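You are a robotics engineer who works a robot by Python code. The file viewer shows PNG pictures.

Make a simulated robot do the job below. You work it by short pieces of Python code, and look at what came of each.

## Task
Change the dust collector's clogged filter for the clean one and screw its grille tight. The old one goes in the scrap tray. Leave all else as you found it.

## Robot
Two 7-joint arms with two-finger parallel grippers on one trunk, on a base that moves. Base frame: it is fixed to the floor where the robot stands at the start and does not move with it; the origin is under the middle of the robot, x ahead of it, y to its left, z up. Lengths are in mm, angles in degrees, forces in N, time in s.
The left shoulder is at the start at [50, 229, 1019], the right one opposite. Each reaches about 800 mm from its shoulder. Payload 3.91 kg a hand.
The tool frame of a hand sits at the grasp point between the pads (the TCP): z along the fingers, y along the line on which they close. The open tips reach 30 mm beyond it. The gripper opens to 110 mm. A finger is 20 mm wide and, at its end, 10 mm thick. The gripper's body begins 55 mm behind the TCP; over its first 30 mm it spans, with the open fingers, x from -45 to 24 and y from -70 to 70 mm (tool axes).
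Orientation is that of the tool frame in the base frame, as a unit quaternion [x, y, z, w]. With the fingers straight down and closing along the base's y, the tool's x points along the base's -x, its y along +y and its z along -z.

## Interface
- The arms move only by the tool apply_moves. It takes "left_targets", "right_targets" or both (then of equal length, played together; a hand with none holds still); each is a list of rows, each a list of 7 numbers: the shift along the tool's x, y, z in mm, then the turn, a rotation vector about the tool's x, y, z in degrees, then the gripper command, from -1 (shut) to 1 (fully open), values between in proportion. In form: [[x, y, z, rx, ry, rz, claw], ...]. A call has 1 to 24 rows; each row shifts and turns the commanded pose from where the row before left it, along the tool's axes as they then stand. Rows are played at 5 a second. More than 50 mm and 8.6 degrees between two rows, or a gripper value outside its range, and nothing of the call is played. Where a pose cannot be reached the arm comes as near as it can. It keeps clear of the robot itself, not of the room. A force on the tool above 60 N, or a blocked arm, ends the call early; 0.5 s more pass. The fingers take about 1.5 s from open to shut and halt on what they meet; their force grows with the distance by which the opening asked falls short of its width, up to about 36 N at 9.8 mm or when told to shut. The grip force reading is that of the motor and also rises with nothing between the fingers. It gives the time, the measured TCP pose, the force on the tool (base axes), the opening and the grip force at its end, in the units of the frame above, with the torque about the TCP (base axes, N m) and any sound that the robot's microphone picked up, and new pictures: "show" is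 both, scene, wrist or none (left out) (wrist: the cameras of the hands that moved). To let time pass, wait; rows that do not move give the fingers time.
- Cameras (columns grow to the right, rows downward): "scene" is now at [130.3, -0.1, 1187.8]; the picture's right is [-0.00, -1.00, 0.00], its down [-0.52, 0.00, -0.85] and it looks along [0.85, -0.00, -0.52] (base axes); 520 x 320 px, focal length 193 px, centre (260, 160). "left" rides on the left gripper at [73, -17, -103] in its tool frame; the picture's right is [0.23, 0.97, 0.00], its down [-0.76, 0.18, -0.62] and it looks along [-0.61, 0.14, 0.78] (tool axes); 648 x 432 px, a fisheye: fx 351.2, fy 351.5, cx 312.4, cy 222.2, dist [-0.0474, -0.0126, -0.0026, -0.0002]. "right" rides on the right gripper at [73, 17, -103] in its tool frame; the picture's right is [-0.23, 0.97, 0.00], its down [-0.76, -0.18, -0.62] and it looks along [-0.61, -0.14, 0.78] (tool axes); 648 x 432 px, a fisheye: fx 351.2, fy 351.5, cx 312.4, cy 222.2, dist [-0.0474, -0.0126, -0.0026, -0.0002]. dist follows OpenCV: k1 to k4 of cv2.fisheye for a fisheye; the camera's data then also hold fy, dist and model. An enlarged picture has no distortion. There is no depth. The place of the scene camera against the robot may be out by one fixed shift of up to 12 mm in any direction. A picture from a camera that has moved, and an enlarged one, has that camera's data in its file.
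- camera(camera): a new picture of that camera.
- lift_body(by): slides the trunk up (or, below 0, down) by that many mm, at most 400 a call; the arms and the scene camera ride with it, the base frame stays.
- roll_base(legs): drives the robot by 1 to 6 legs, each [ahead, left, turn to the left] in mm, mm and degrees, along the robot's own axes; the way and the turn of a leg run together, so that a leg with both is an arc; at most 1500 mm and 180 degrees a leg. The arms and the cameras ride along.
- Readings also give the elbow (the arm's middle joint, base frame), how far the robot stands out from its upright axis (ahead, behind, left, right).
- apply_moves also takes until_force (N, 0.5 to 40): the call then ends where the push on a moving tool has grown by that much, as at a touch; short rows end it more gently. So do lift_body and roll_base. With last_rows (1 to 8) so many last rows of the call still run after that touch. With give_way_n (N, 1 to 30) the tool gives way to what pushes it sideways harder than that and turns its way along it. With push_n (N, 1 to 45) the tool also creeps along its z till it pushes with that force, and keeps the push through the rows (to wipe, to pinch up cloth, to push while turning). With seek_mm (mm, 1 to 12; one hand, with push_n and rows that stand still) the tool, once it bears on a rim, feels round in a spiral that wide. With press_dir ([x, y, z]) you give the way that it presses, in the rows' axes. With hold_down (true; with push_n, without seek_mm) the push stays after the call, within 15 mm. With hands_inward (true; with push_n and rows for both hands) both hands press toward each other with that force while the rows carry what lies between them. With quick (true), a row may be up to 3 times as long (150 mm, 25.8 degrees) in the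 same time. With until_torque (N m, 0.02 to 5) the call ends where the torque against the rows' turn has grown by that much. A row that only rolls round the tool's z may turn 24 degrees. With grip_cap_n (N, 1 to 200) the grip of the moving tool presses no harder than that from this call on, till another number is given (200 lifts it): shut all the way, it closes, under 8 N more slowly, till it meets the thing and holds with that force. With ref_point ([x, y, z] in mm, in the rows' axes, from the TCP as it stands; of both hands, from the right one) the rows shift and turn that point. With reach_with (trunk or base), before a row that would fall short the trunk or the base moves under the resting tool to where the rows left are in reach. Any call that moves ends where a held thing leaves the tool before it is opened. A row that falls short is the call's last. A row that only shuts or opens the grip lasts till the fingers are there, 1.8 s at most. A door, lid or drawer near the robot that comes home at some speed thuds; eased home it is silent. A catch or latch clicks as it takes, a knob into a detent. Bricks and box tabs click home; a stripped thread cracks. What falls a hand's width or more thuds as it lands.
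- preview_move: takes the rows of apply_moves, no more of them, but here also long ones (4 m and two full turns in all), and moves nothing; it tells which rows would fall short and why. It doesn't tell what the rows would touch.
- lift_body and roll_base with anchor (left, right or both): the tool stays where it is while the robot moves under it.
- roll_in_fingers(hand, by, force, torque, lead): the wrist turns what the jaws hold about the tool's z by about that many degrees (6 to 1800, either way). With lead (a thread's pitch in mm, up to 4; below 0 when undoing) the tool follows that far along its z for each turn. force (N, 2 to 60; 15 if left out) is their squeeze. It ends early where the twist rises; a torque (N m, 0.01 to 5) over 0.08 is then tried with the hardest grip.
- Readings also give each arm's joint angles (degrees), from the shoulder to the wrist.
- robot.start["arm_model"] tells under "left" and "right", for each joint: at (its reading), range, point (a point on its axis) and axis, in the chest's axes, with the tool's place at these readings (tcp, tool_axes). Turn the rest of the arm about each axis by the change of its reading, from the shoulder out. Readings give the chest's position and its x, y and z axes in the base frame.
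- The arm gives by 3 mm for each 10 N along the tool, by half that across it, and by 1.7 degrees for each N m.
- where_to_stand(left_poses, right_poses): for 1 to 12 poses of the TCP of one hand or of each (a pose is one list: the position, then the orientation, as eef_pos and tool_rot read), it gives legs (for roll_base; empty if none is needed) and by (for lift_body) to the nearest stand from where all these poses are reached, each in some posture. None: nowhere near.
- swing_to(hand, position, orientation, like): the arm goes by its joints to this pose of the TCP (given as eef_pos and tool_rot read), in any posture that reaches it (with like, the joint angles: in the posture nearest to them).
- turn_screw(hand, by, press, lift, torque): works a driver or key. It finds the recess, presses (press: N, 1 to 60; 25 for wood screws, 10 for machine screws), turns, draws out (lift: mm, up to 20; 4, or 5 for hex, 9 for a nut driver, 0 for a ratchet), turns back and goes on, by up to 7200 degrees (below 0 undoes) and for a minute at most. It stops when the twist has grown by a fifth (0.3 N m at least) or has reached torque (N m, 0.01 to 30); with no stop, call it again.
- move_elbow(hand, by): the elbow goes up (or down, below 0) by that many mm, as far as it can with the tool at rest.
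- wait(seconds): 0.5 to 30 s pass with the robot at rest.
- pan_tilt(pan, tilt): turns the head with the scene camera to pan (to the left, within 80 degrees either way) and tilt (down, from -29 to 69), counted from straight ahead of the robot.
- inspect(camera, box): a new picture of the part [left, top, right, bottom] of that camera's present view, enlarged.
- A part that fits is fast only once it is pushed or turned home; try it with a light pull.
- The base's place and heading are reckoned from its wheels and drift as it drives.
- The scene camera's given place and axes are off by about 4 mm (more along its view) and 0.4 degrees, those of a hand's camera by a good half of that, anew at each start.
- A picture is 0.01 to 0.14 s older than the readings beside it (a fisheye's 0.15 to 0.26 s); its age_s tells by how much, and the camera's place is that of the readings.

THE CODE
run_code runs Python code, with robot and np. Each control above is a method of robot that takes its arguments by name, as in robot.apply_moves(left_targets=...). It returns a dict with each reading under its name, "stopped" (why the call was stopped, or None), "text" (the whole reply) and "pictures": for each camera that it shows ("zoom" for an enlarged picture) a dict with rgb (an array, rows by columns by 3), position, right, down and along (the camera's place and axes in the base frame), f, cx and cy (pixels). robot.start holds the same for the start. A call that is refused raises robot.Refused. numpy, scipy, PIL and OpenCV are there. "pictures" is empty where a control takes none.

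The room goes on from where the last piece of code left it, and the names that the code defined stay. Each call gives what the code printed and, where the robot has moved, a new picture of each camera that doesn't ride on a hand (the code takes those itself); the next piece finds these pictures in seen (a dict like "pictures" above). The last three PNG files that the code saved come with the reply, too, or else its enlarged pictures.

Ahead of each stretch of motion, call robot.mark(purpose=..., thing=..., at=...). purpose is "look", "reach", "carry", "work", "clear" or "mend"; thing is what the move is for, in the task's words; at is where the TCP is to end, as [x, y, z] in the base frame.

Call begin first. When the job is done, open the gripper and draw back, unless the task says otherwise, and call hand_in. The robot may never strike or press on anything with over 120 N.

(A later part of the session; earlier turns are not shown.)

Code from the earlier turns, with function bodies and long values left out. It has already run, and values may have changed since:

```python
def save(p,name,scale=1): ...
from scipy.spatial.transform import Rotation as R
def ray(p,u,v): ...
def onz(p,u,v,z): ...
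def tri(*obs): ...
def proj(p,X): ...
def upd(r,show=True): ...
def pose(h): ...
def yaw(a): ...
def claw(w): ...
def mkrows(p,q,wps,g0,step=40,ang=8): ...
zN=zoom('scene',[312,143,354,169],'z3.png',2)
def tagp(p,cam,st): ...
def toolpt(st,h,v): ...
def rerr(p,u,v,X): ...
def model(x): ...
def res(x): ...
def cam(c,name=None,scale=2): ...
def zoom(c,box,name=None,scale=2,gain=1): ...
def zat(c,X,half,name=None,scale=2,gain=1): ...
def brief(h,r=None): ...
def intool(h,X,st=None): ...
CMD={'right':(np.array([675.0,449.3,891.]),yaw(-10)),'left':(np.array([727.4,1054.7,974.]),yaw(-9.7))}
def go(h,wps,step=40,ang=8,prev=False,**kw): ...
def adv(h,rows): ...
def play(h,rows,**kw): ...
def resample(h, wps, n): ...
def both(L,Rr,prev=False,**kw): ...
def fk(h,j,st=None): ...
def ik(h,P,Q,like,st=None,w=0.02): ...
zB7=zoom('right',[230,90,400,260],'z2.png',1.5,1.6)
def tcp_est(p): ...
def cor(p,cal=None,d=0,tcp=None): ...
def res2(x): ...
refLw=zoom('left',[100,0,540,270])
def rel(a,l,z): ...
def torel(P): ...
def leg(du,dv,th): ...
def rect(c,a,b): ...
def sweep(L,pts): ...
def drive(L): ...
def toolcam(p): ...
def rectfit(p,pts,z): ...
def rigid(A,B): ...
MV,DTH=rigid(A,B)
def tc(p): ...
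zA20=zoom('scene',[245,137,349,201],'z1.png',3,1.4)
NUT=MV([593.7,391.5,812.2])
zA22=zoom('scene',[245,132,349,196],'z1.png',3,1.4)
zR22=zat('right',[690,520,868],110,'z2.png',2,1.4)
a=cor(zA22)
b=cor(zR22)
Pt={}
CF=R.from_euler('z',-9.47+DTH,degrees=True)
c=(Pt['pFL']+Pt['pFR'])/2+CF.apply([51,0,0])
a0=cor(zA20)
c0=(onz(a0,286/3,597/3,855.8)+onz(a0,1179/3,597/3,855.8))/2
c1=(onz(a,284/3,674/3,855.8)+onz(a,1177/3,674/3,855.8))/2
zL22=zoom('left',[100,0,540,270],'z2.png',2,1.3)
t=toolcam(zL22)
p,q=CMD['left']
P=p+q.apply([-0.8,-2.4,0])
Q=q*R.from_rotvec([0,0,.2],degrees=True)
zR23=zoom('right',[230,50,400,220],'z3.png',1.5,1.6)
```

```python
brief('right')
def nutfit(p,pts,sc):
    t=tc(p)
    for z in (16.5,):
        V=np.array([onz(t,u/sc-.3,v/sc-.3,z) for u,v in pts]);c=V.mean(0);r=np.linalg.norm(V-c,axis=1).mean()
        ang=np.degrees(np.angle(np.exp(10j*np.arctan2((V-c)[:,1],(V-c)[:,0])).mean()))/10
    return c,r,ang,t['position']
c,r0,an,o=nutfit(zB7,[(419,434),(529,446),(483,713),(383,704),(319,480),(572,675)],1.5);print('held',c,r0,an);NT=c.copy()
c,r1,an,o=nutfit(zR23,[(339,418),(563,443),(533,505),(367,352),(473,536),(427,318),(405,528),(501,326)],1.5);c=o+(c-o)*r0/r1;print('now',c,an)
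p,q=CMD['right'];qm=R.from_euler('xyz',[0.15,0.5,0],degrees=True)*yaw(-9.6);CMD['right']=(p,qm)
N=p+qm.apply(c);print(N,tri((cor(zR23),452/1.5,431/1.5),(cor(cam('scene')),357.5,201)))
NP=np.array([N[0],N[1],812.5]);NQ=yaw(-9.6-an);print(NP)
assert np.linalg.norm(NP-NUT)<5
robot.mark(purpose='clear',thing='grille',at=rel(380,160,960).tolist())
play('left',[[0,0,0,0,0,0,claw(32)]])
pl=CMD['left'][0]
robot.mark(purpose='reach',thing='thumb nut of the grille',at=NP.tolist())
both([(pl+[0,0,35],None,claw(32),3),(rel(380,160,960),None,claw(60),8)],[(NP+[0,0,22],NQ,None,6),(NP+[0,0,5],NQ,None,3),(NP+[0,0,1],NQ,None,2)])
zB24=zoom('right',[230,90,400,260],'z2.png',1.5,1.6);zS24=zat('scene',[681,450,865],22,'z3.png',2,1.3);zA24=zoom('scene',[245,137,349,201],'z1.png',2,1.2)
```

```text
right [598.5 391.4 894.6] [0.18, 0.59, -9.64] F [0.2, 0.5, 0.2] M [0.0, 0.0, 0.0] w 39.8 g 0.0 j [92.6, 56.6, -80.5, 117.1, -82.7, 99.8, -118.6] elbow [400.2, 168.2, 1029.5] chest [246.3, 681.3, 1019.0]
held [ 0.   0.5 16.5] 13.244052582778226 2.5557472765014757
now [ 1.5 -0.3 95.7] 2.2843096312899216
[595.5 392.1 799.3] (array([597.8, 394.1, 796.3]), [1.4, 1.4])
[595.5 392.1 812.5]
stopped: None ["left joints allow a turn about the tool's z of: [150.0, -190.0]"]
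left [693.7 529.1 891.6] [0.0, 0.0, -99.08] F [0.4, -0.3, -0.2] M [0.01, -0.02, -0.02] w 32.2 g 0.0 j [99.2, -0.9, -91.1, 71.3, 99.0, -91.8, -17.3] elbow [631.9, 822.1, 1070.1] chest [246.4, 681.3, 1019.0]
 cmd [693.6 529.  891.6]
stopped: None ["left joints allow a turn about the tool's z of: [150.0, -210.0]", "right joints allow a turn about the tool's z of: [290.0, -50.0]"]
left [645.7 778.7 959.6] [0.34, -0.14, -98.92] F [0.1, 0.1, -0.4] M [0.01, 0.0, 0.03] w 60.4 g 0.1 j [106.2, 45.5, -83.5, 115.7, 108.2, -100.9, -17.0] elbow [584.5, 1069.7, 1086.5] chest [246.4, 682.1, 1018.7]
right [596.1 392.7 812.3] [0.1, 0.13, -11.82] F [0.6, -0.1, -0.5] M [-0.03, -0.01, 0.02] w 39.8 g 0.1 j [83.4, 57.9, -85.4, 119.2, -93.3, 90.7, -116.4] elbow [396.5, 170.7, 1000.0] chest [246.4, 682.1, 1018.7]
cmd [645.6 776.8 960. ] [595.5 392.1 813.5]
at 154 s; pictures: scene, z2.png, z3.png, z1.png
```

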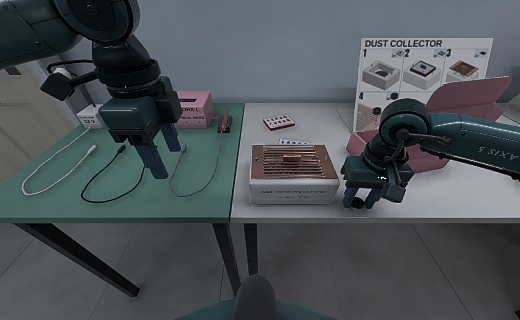

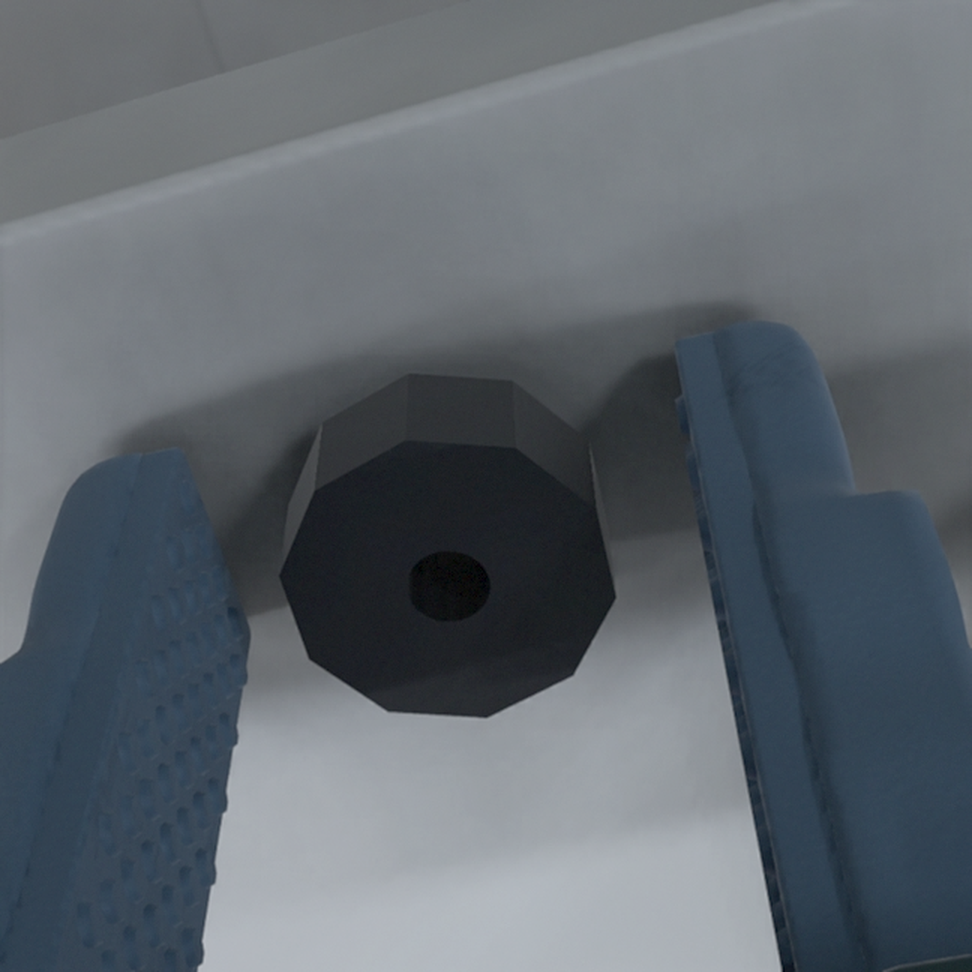

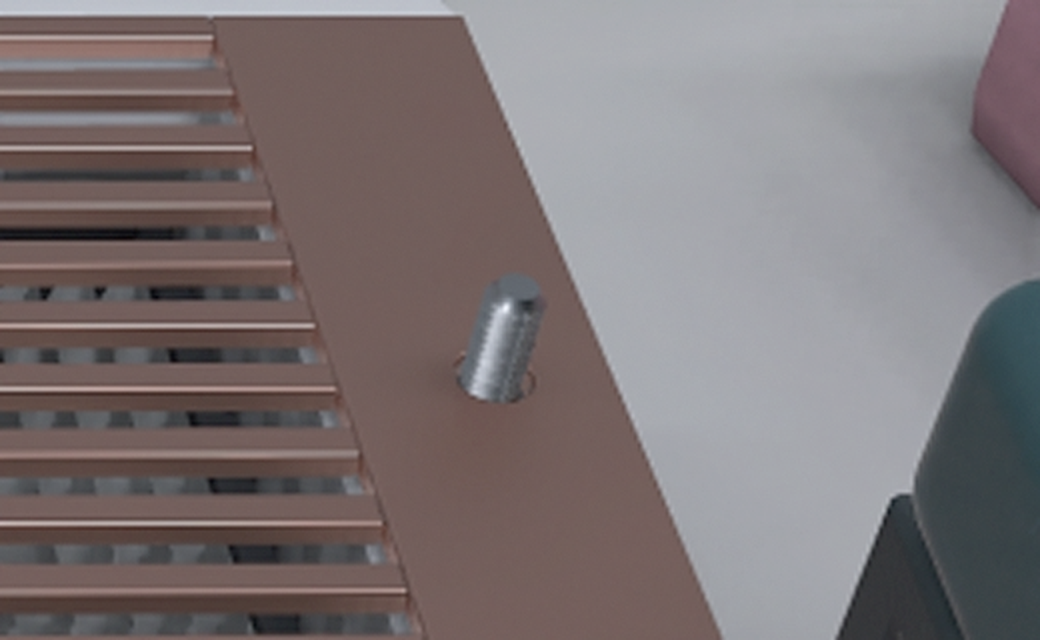

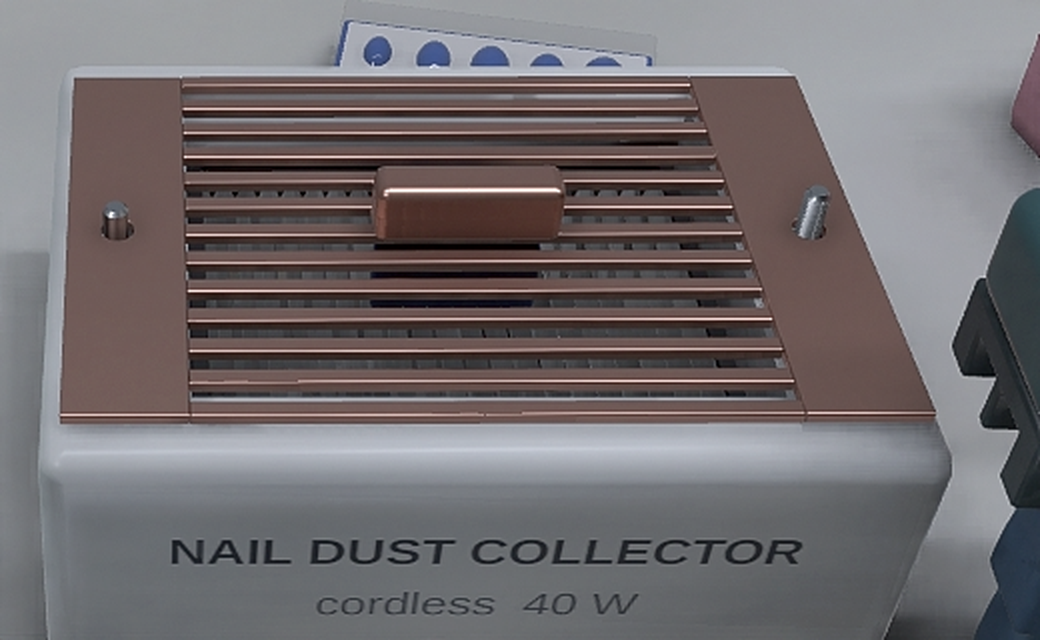

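```python
play('right',[[-0.5,-0.1,0,0,0,0,claw(33)],[0,0,0,0,0,0,-1]])
SP=MV([676.7,449.8,909]);print(SP,onz(cor(zS24),517/2-.3,287/2-.3,870.3))
p,q=CMD['right'];CMD['right']=(p+[0.4,0.3,-0.8],q);p=CMD['right'][0];Q=yaw(-9.5)
robot.mark(purpose='carry',thing='thumb nut of the grille',at=SP.tolist())
play('right',resample('right',[(p+[0,0,60],None,-1,3),(p+[18,12,98],Q,-1,2),(SP+[-20,-14,14],Q,-1,3),(SP+[0,0,6],Q,-1,2),(SP,Q,-1,1)],11))
zB25=zoom('right',[200,20,440,260],'z2.png',2,1.6);zS25=zat('scene',[681,450,875],22,'z3.png',2,1.6)
```

```text
stopped: None ["right joints allow a turn about the tool's z of: [290.0, -50.0]"]
right [596.2 392.7 812.2] [0.1, 0.13, -11.82] F [0.0, 0.6, -0.9] M [0.01, -0.01, -0.02] w 25.7 g 35.9 j [83.4, 57.9, -85.4, 119.2, -93.3, 90.7, -116.5] elbow [396.5, 170.7, 1000.0] chest [246.4, 682.3, 1018.7]
 cmd [596.  391.9 813.5]
[680.6 450.5 909. ] [680.3 450.8 870.3]
stopped: None ["right joints allow a turn about the tool's z of: [290.0, -50.0]"]
right [680.9 452.4 910.8] [0.33, 0.14, -9.52] F [0.1, 0.1, 0.2] M [-0.01, 0.01, 0.01] w 25.7 g 35.9 j [94.2, 37.8, -81.1, 97.9, -84.8, 100.7, -119.0] elbow [482.3, 231.8, 1040.2] chest [246.4, 682.2, 1019.0]
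 cmd [680.6 450.5 909. ]
at 158 s; pictures: scene, z2.png, z3.png
```

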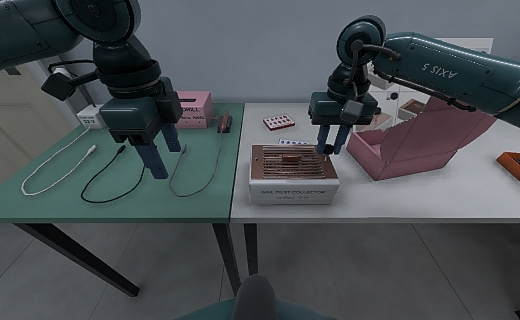

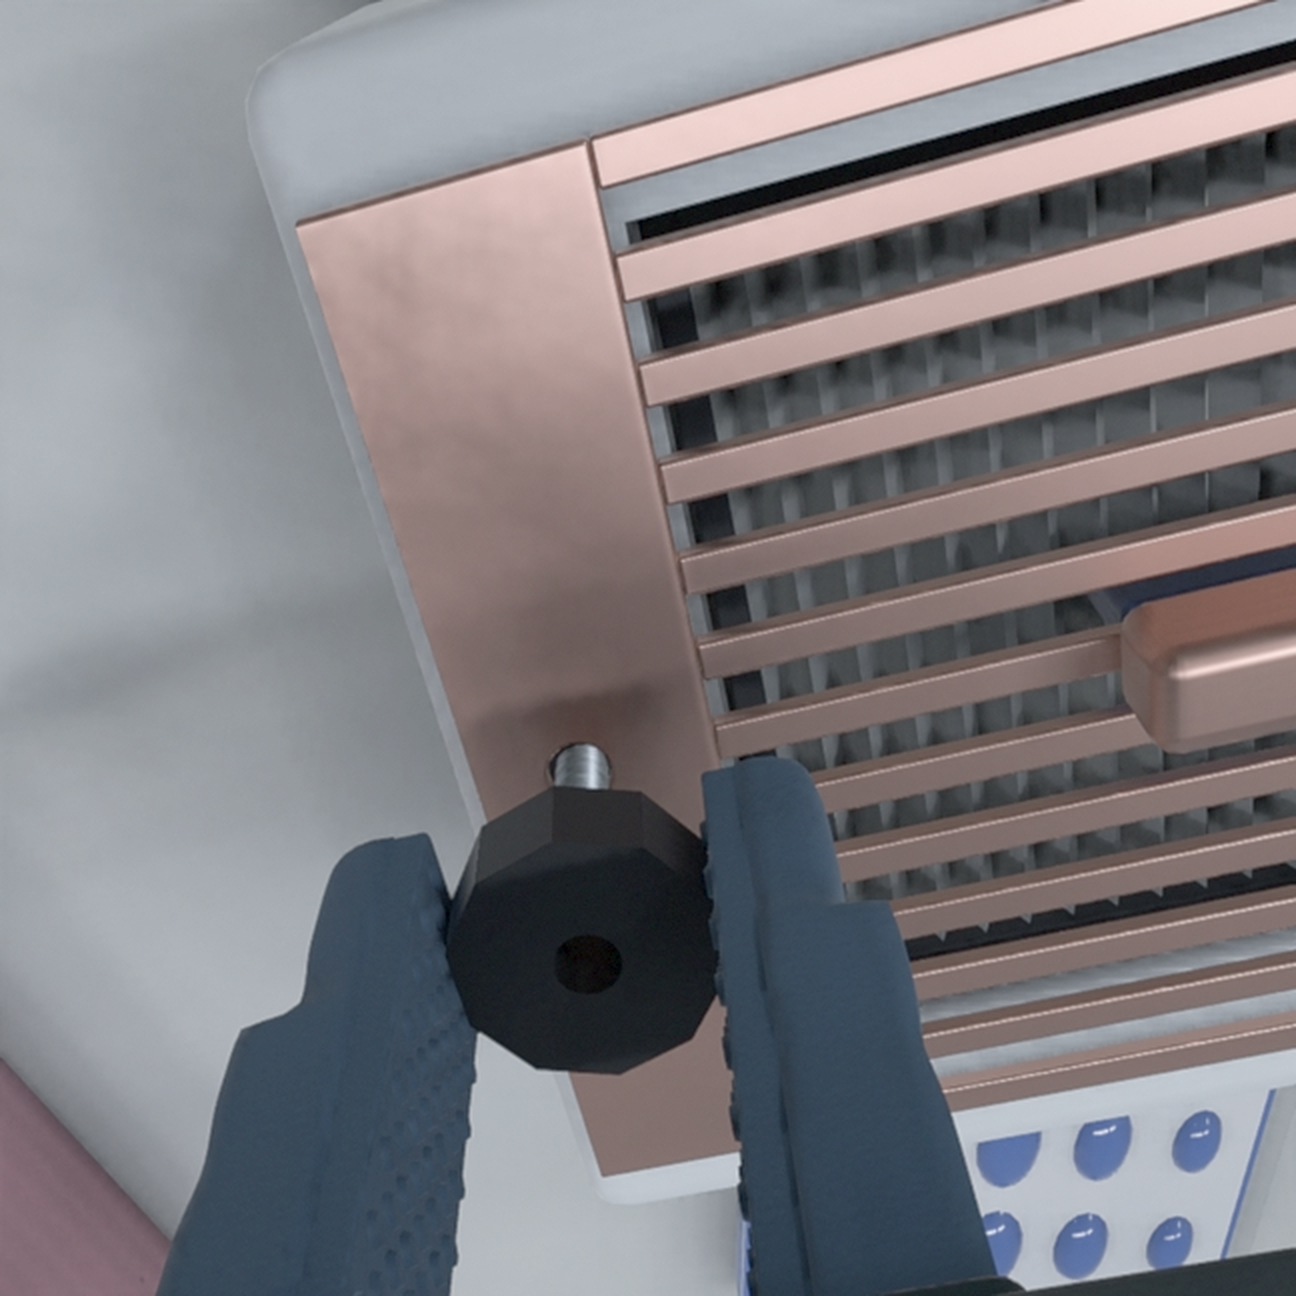

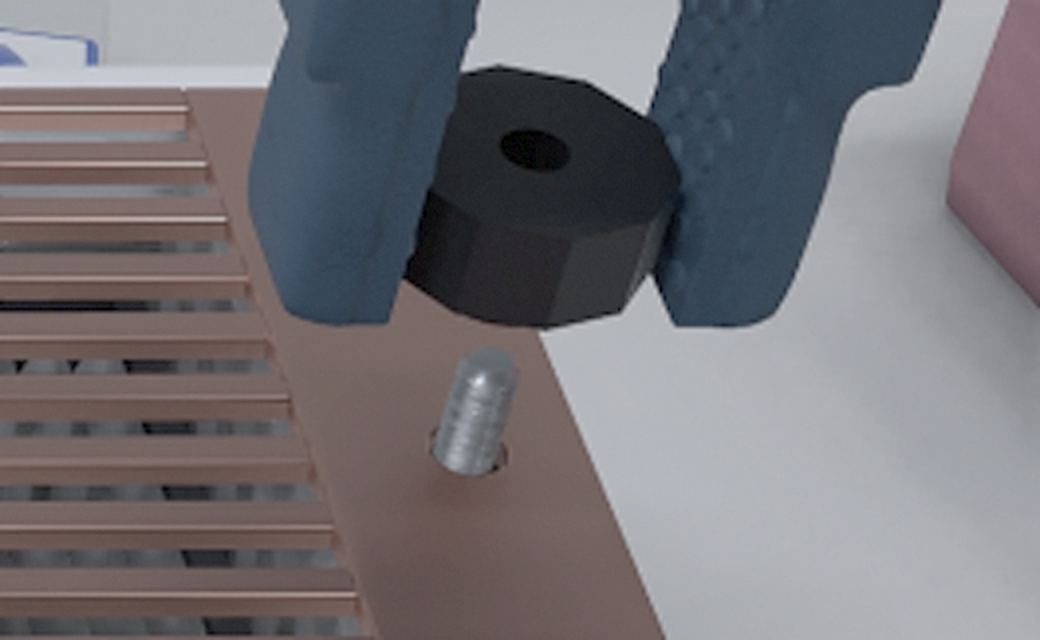

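```python
a=cor(zS25);b=cor(zB25)
Xn,e1=tri((a,535/2,150/2),(b,588/2,964/2));Xh,e2=tri((a,468/2,447/2),(b,580/2,772/2));print(Xn,e1,Xh,e2,Xn-Xh)
print('stud vs hole',onz(a,489/2,359/2,870.3)-onz(a,468/2,447/2,858.7))
for dz in(34,35,36): print(dz,onz(a,535/2,150/2,858.7+dz)-onz(a,489/2,359/2,870.3),onz(b,588/2,964/2,Xn[2])-onz(b,580/2,772/2,Xn[2]-dz))
t=tc(zB25)
for z in(50,51,52,53):
    A=onz(t,296/2,226/2,z);B=onz(t,604/2,1176/2,z);print(z,np.linalg.norm(A-B),onz(t,580/2,772/2,z))
print(onz(t,588/2,964/2,16.5))
```

```text
[678.5 454.2 898.1] [0.1, 0.1] [676.3 453.7 863.1] [0.4, 0.4] [ 2.2  0.4 35. ]
stud vs hole [-0.   0.6 11.6]
34 [ 4.2 -1.1 22.4] [ 2.5  0.  34. ]
35 [ 3.1 -0.3 23.4] [ 2.   0.2 35. ]
36 [ 1.9  0.4 24.4] [ 1.6  0.4 36. ]
50 114.4139853828241 [ 2.7  0.  50. ]
51 115.15027454470128 [ 2.2 -0.1 51. ]
52 115.88656370657844 [ 1.7 -0.2 52. ]
53 116.62285286845561 [ 1.2 -0.4 53. ]
[-0.6  0.5 16.5]
at 158 s; pictures: none, as the robot has not moved
```

```python
p,q=CMD['right'];P=p+[-1.8,-0.1,0];Q=R.from_euler('xyz',[-.25,-.1,0],degrees=True)*q
robot.mark(purpose='carry',thing='thumb nut of the grille',at=(P-[0,0,15]).tolist())
r_=play('right',resample('right',[(P-[0,0,3],Q,-1,1),(P-[0,0,21],Q,-1,12)],13),until_force=3)
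zB26=zoom('right',[200,20,440,260],'z2.png',1.5,1.6);zS26=zat('scene',[681,450,875],22,'z3.png',2,1.6)
```

```text
stopped: stopped in row 9 (right hand): the force on the tool changed by as much as was asked; the commanded pose now lies on the row's line, as far along as the tool got ["right joints allow a turn about the tool's z of: [290.0, -50.0]", "stopped in row 9 (right hand): the force on the tool changed by as much as was asked; the commanded pose now lies on the row's line, as far along as the tool got"]
right [679.4 450.5 896.7] [-0.34, -0.03, -9.4] F [0.0, 0.5, 0.6] M [-0.07, -0.03, -0.02] w 25.7 g 36.0 j [92.9, 38.2, -81.9, 98.9, -86.3, 99.7, -118.7] elbow [483.4, 230.1, 1035.9] chest [246.3, 682.3, 1019.0]
 cmd [679.4 450.5 896.7]
at 160 s; pictures: scene, z2.png, z3.png
```

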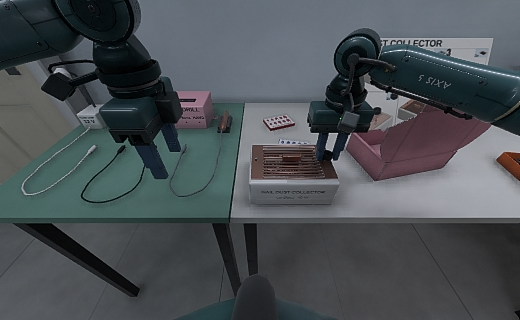

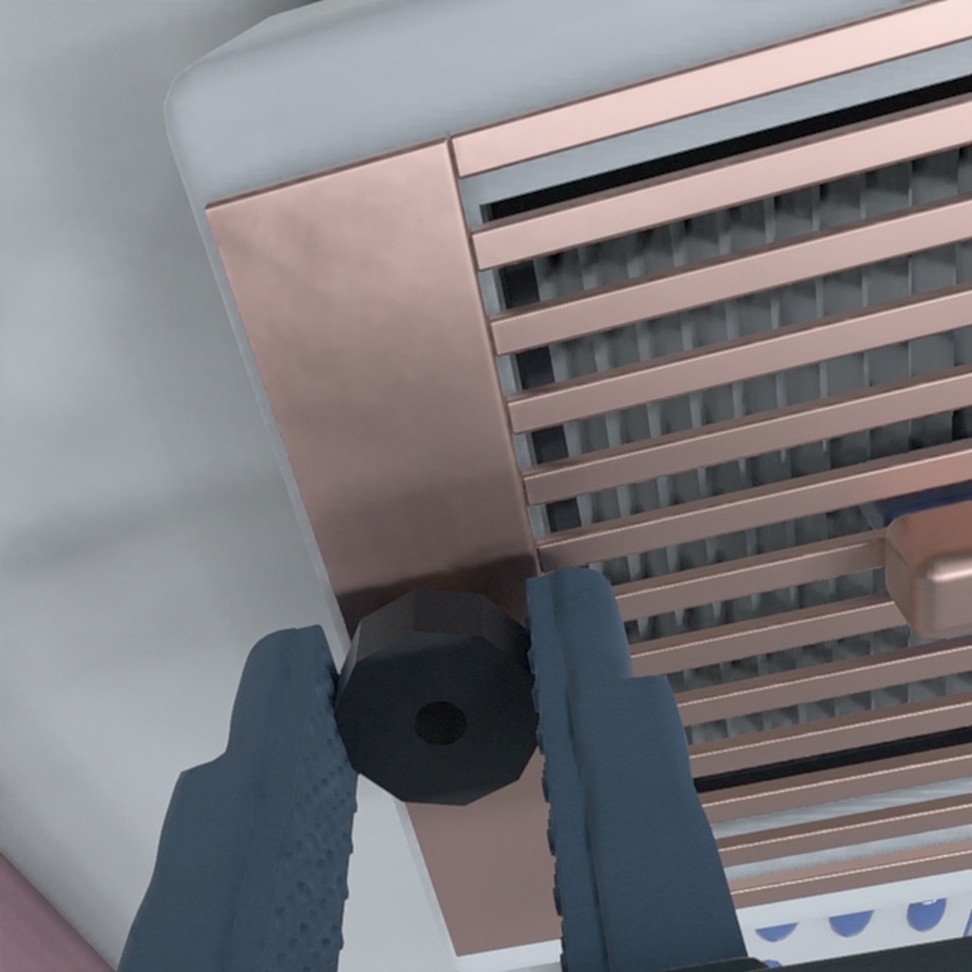

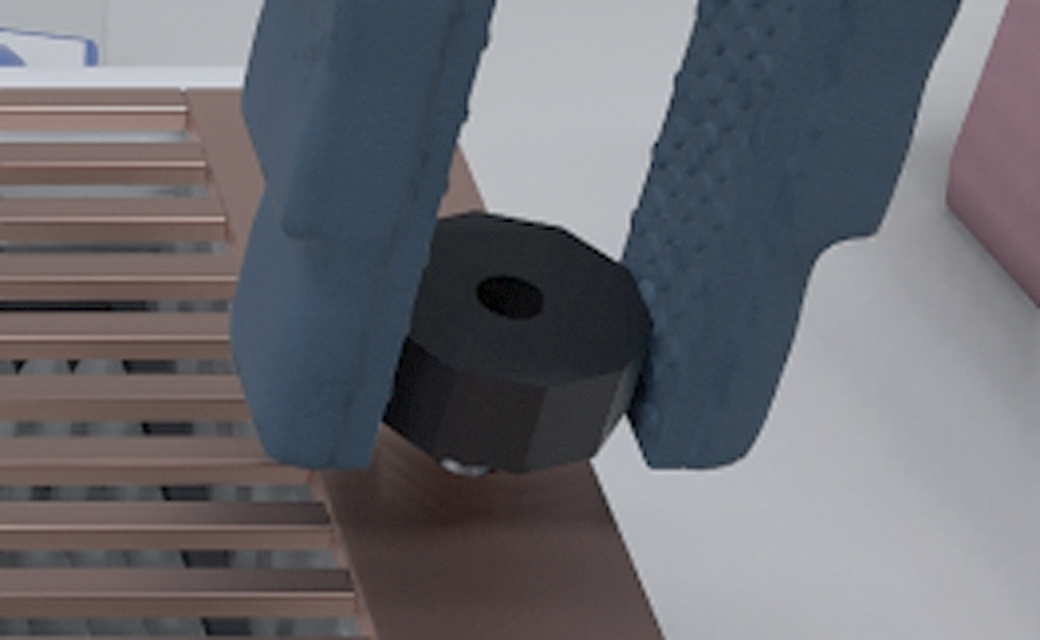

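```python
robot.mark(purpose='work',thing='thumb nut of the grille',at=[679,450.5,891.5])
r_=upd(robot.roll_in_fingers(hand='right',by=1800,force=15,torque=0.35,lead=1.0),False);brief('right',r_);print(r_['time_s'])
zB27=zoom('right',[230,90,400,260],'z2.png',1.5,1.6);zS27=zat('scene',[681,450,870],22,'z3.png',2,1.6);zA27=zoom('scene',[245,137,349,201],'z1.png',2,1.2)
```

```text
stopped: the twist at the wrist rose to the torque asked for ['fingers rolled: 1498.0', 'strokes: 11', 'stopped: the twist at the wrist rose to the torque asked for']
right [680.7 451.  892.6] [0.05, -0.15, -128.56] F [0.2, -0.9, 0.1] M [0.02, -0.02, 0.02] w 40.8 g 0.0 j [83.6, 36.4, -70.1, 98.8, -92.8, 106.8, 0.2] elbow [487.1, 239.0, 996.4] chest [247.2, 681.1, 1018.7]
225.0
at 225 s; pictures: scene, z2.png, z3.png, z1.png
```

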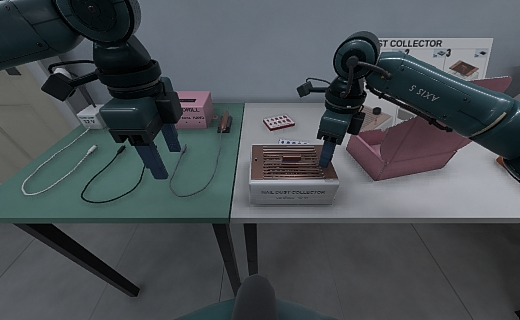

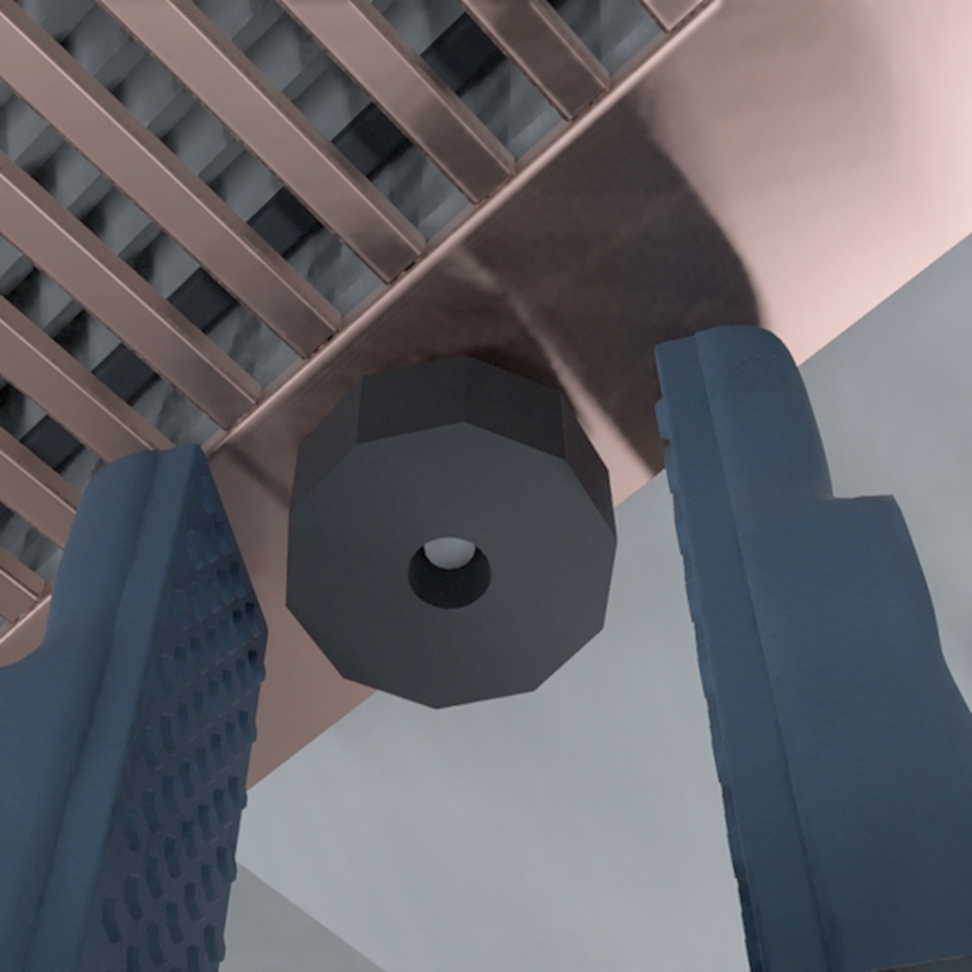

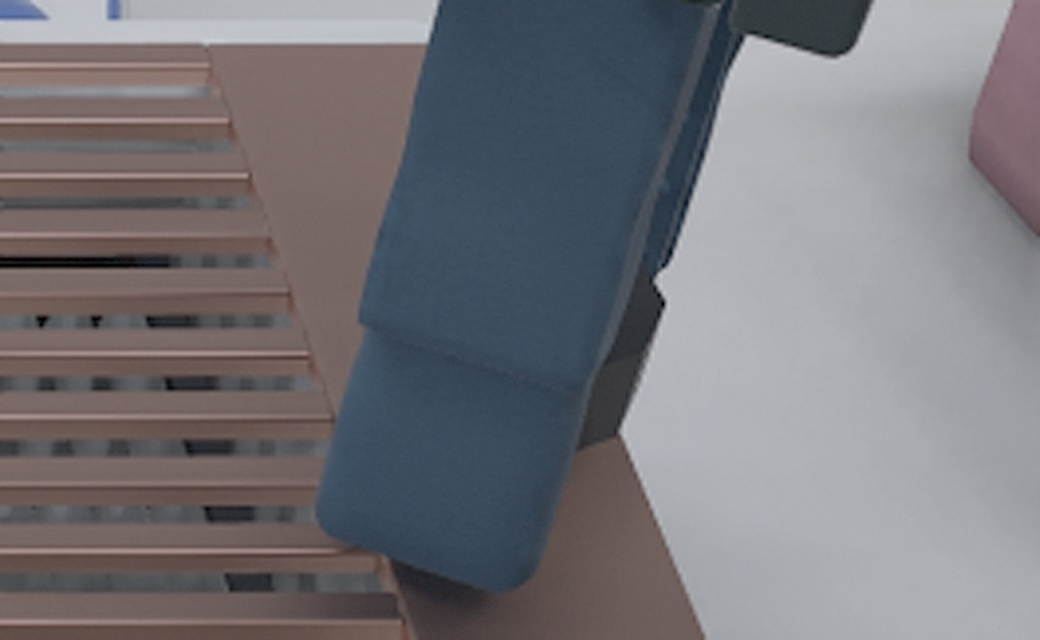

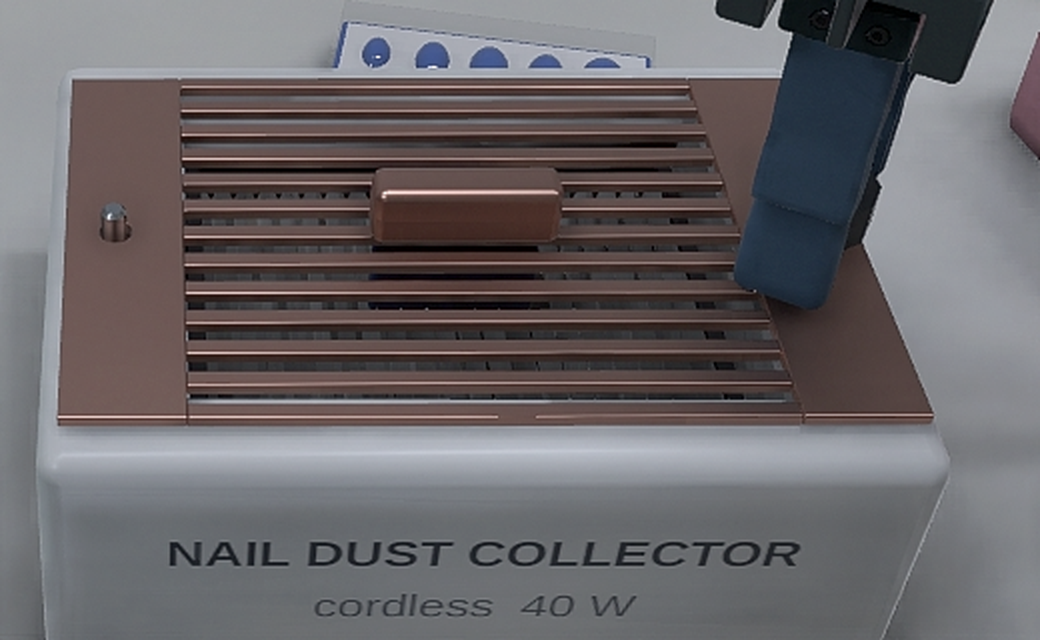

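```python
CMD['right']=pose('right');p=CMD['right'][0]
robot.mark(purpose='clear',thing='thumb nut of the grille',at=[565,455,985])
play('right',resample('right',[(p+[0,0,32],None,claw(41),2),([565,455,985],None,1.0,6)],8))
s28=cam('scene','s.png',2.5);zA28=zoom('scene',[245,137,349,201],'z1.png',3,1.2);zS28=zat('scene',[681,450,870],21,'z3.png',2,1.3)
print('expected nut top pixel',proj(cor(zS28),MV([676.7,450,874.8]))*2,' first time',proj(cor(zN),[676.7,450,874.8])*2,'seen (545,280)')
```

```text
stopped: None ["right joints allow a turn about the tool's z of: [180.0, -190.0]"]
right [565.6 455.  984.8] [0.31, -0.15, -128.46] F [-0.4, 0.3, -0.4] M [0.02, 0.02, 0.04] w 110.2 g 0.0 j [109.0, 47.9, -80.3, 119.3, -66.9, 104.0, 14.4] elbow [429.2, 198.6, 1093.9] chest [247.1, 681.0, 1018.6]
 cmd [565. 455. 985.]
expected nut top pixel [526.7 288.3]  first time [541.7 276.2] seen (545,280)
at 227 s; pictures: scene, s.png, z1.png, z3.png
```

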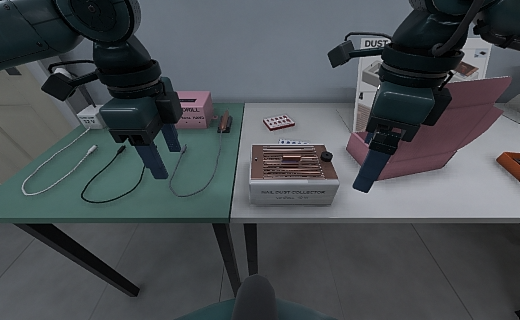

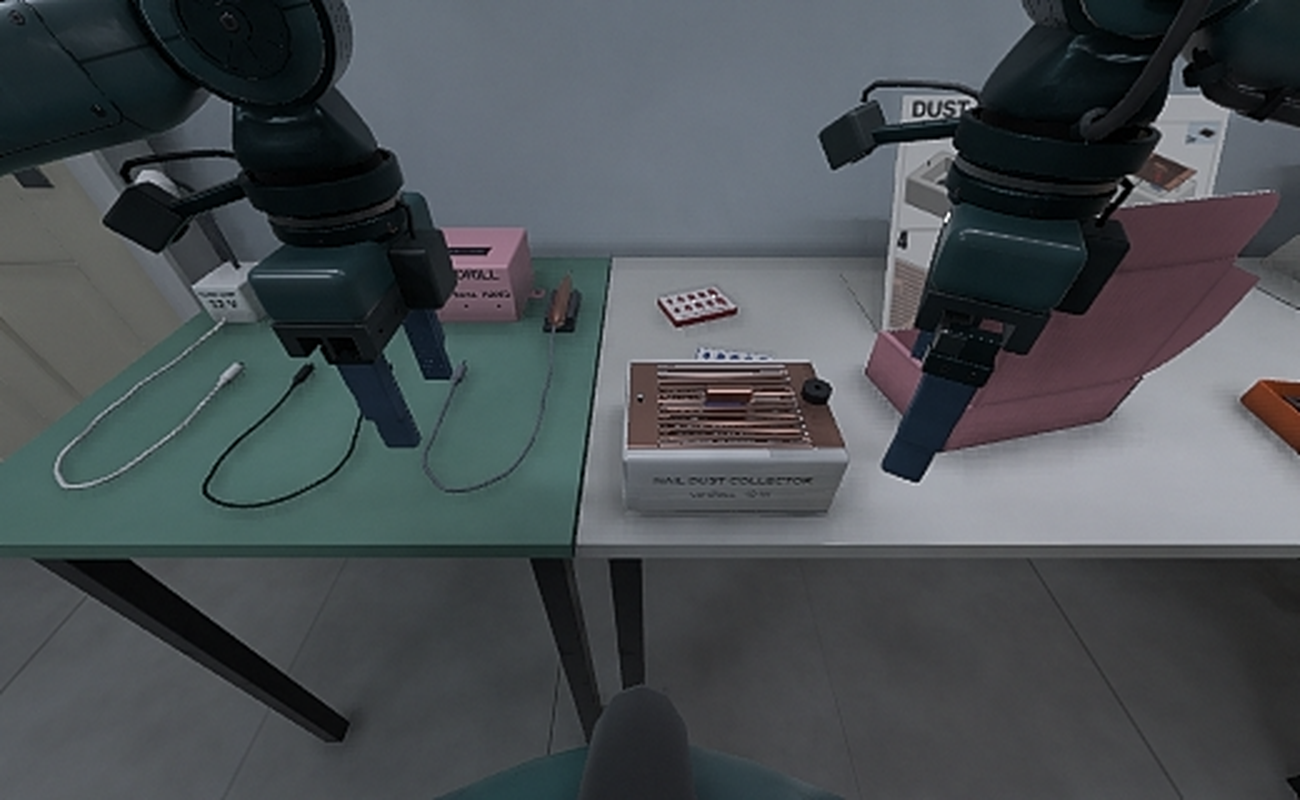

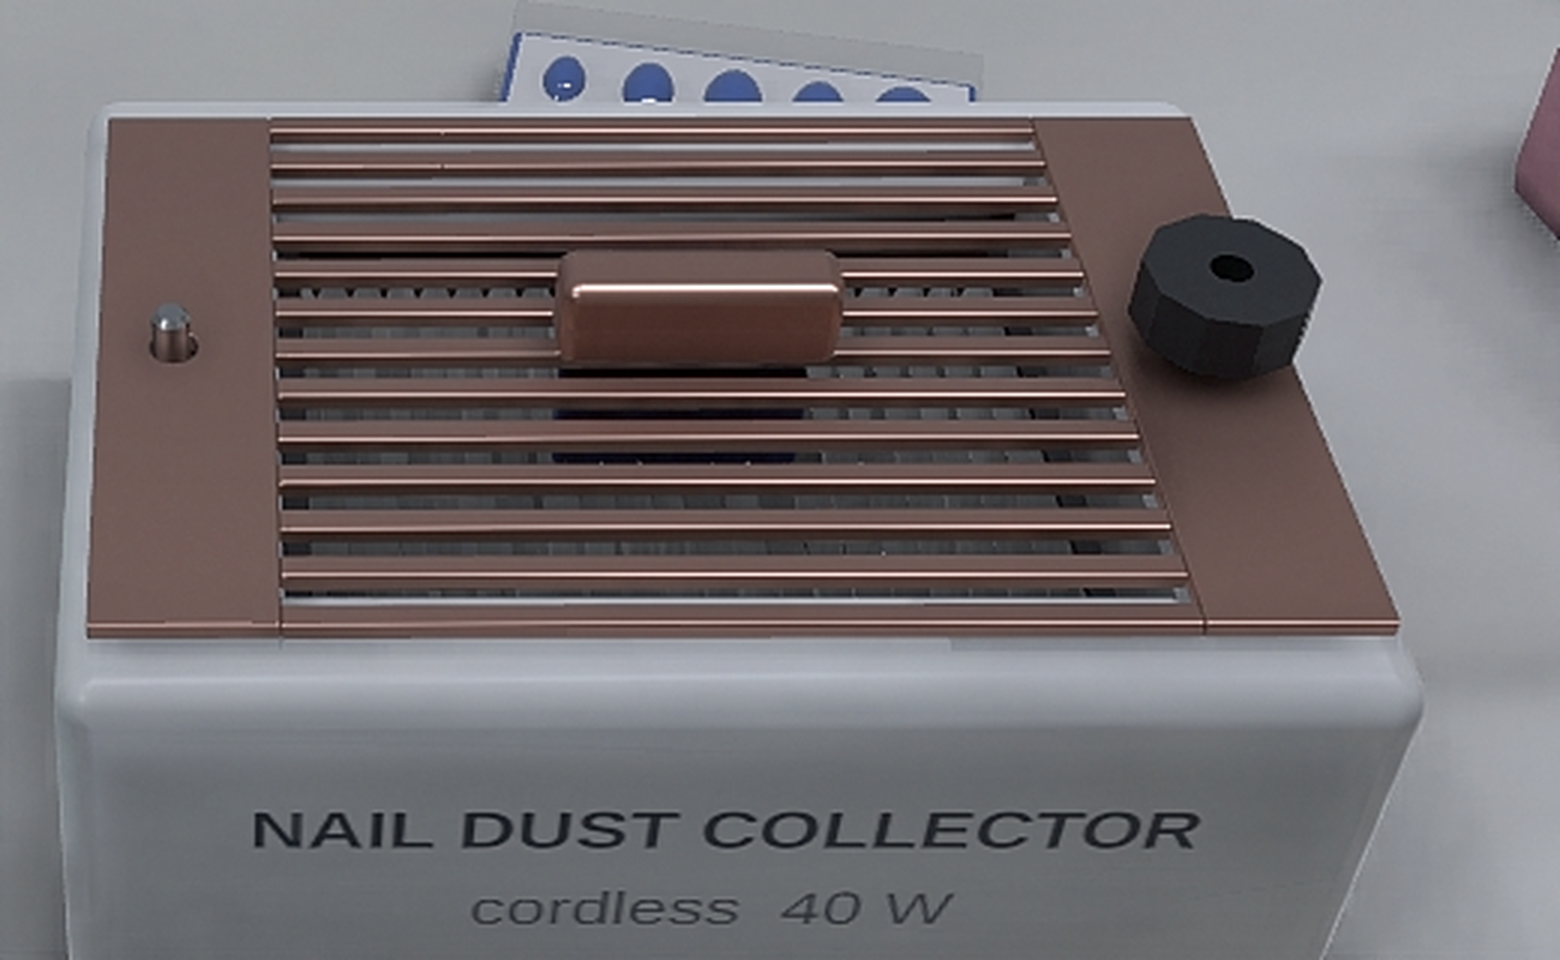

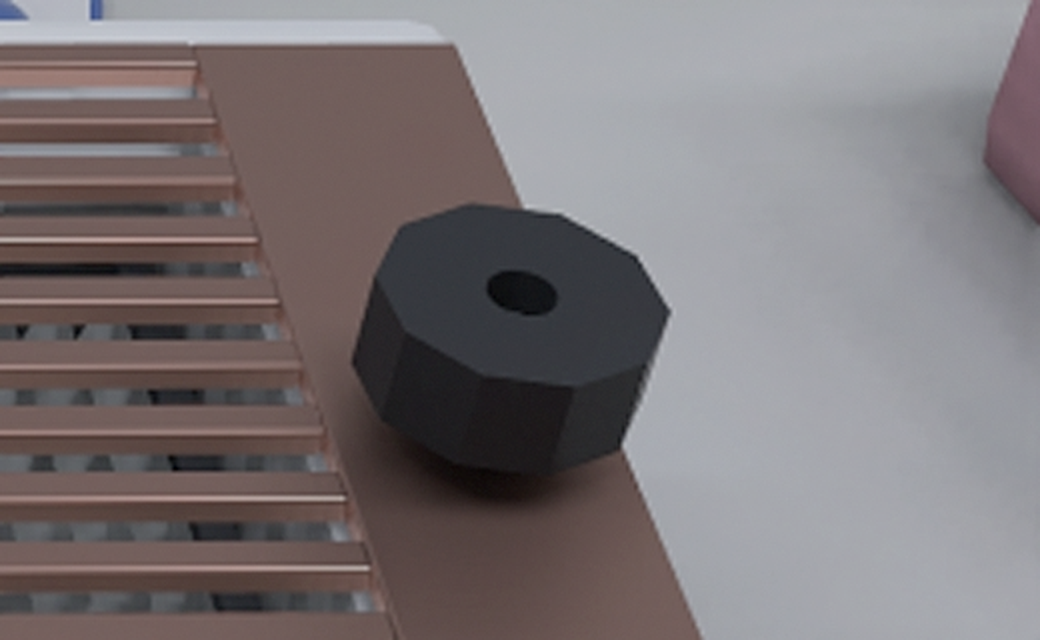

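Request:
hand_in()

```text
Handed in.
```

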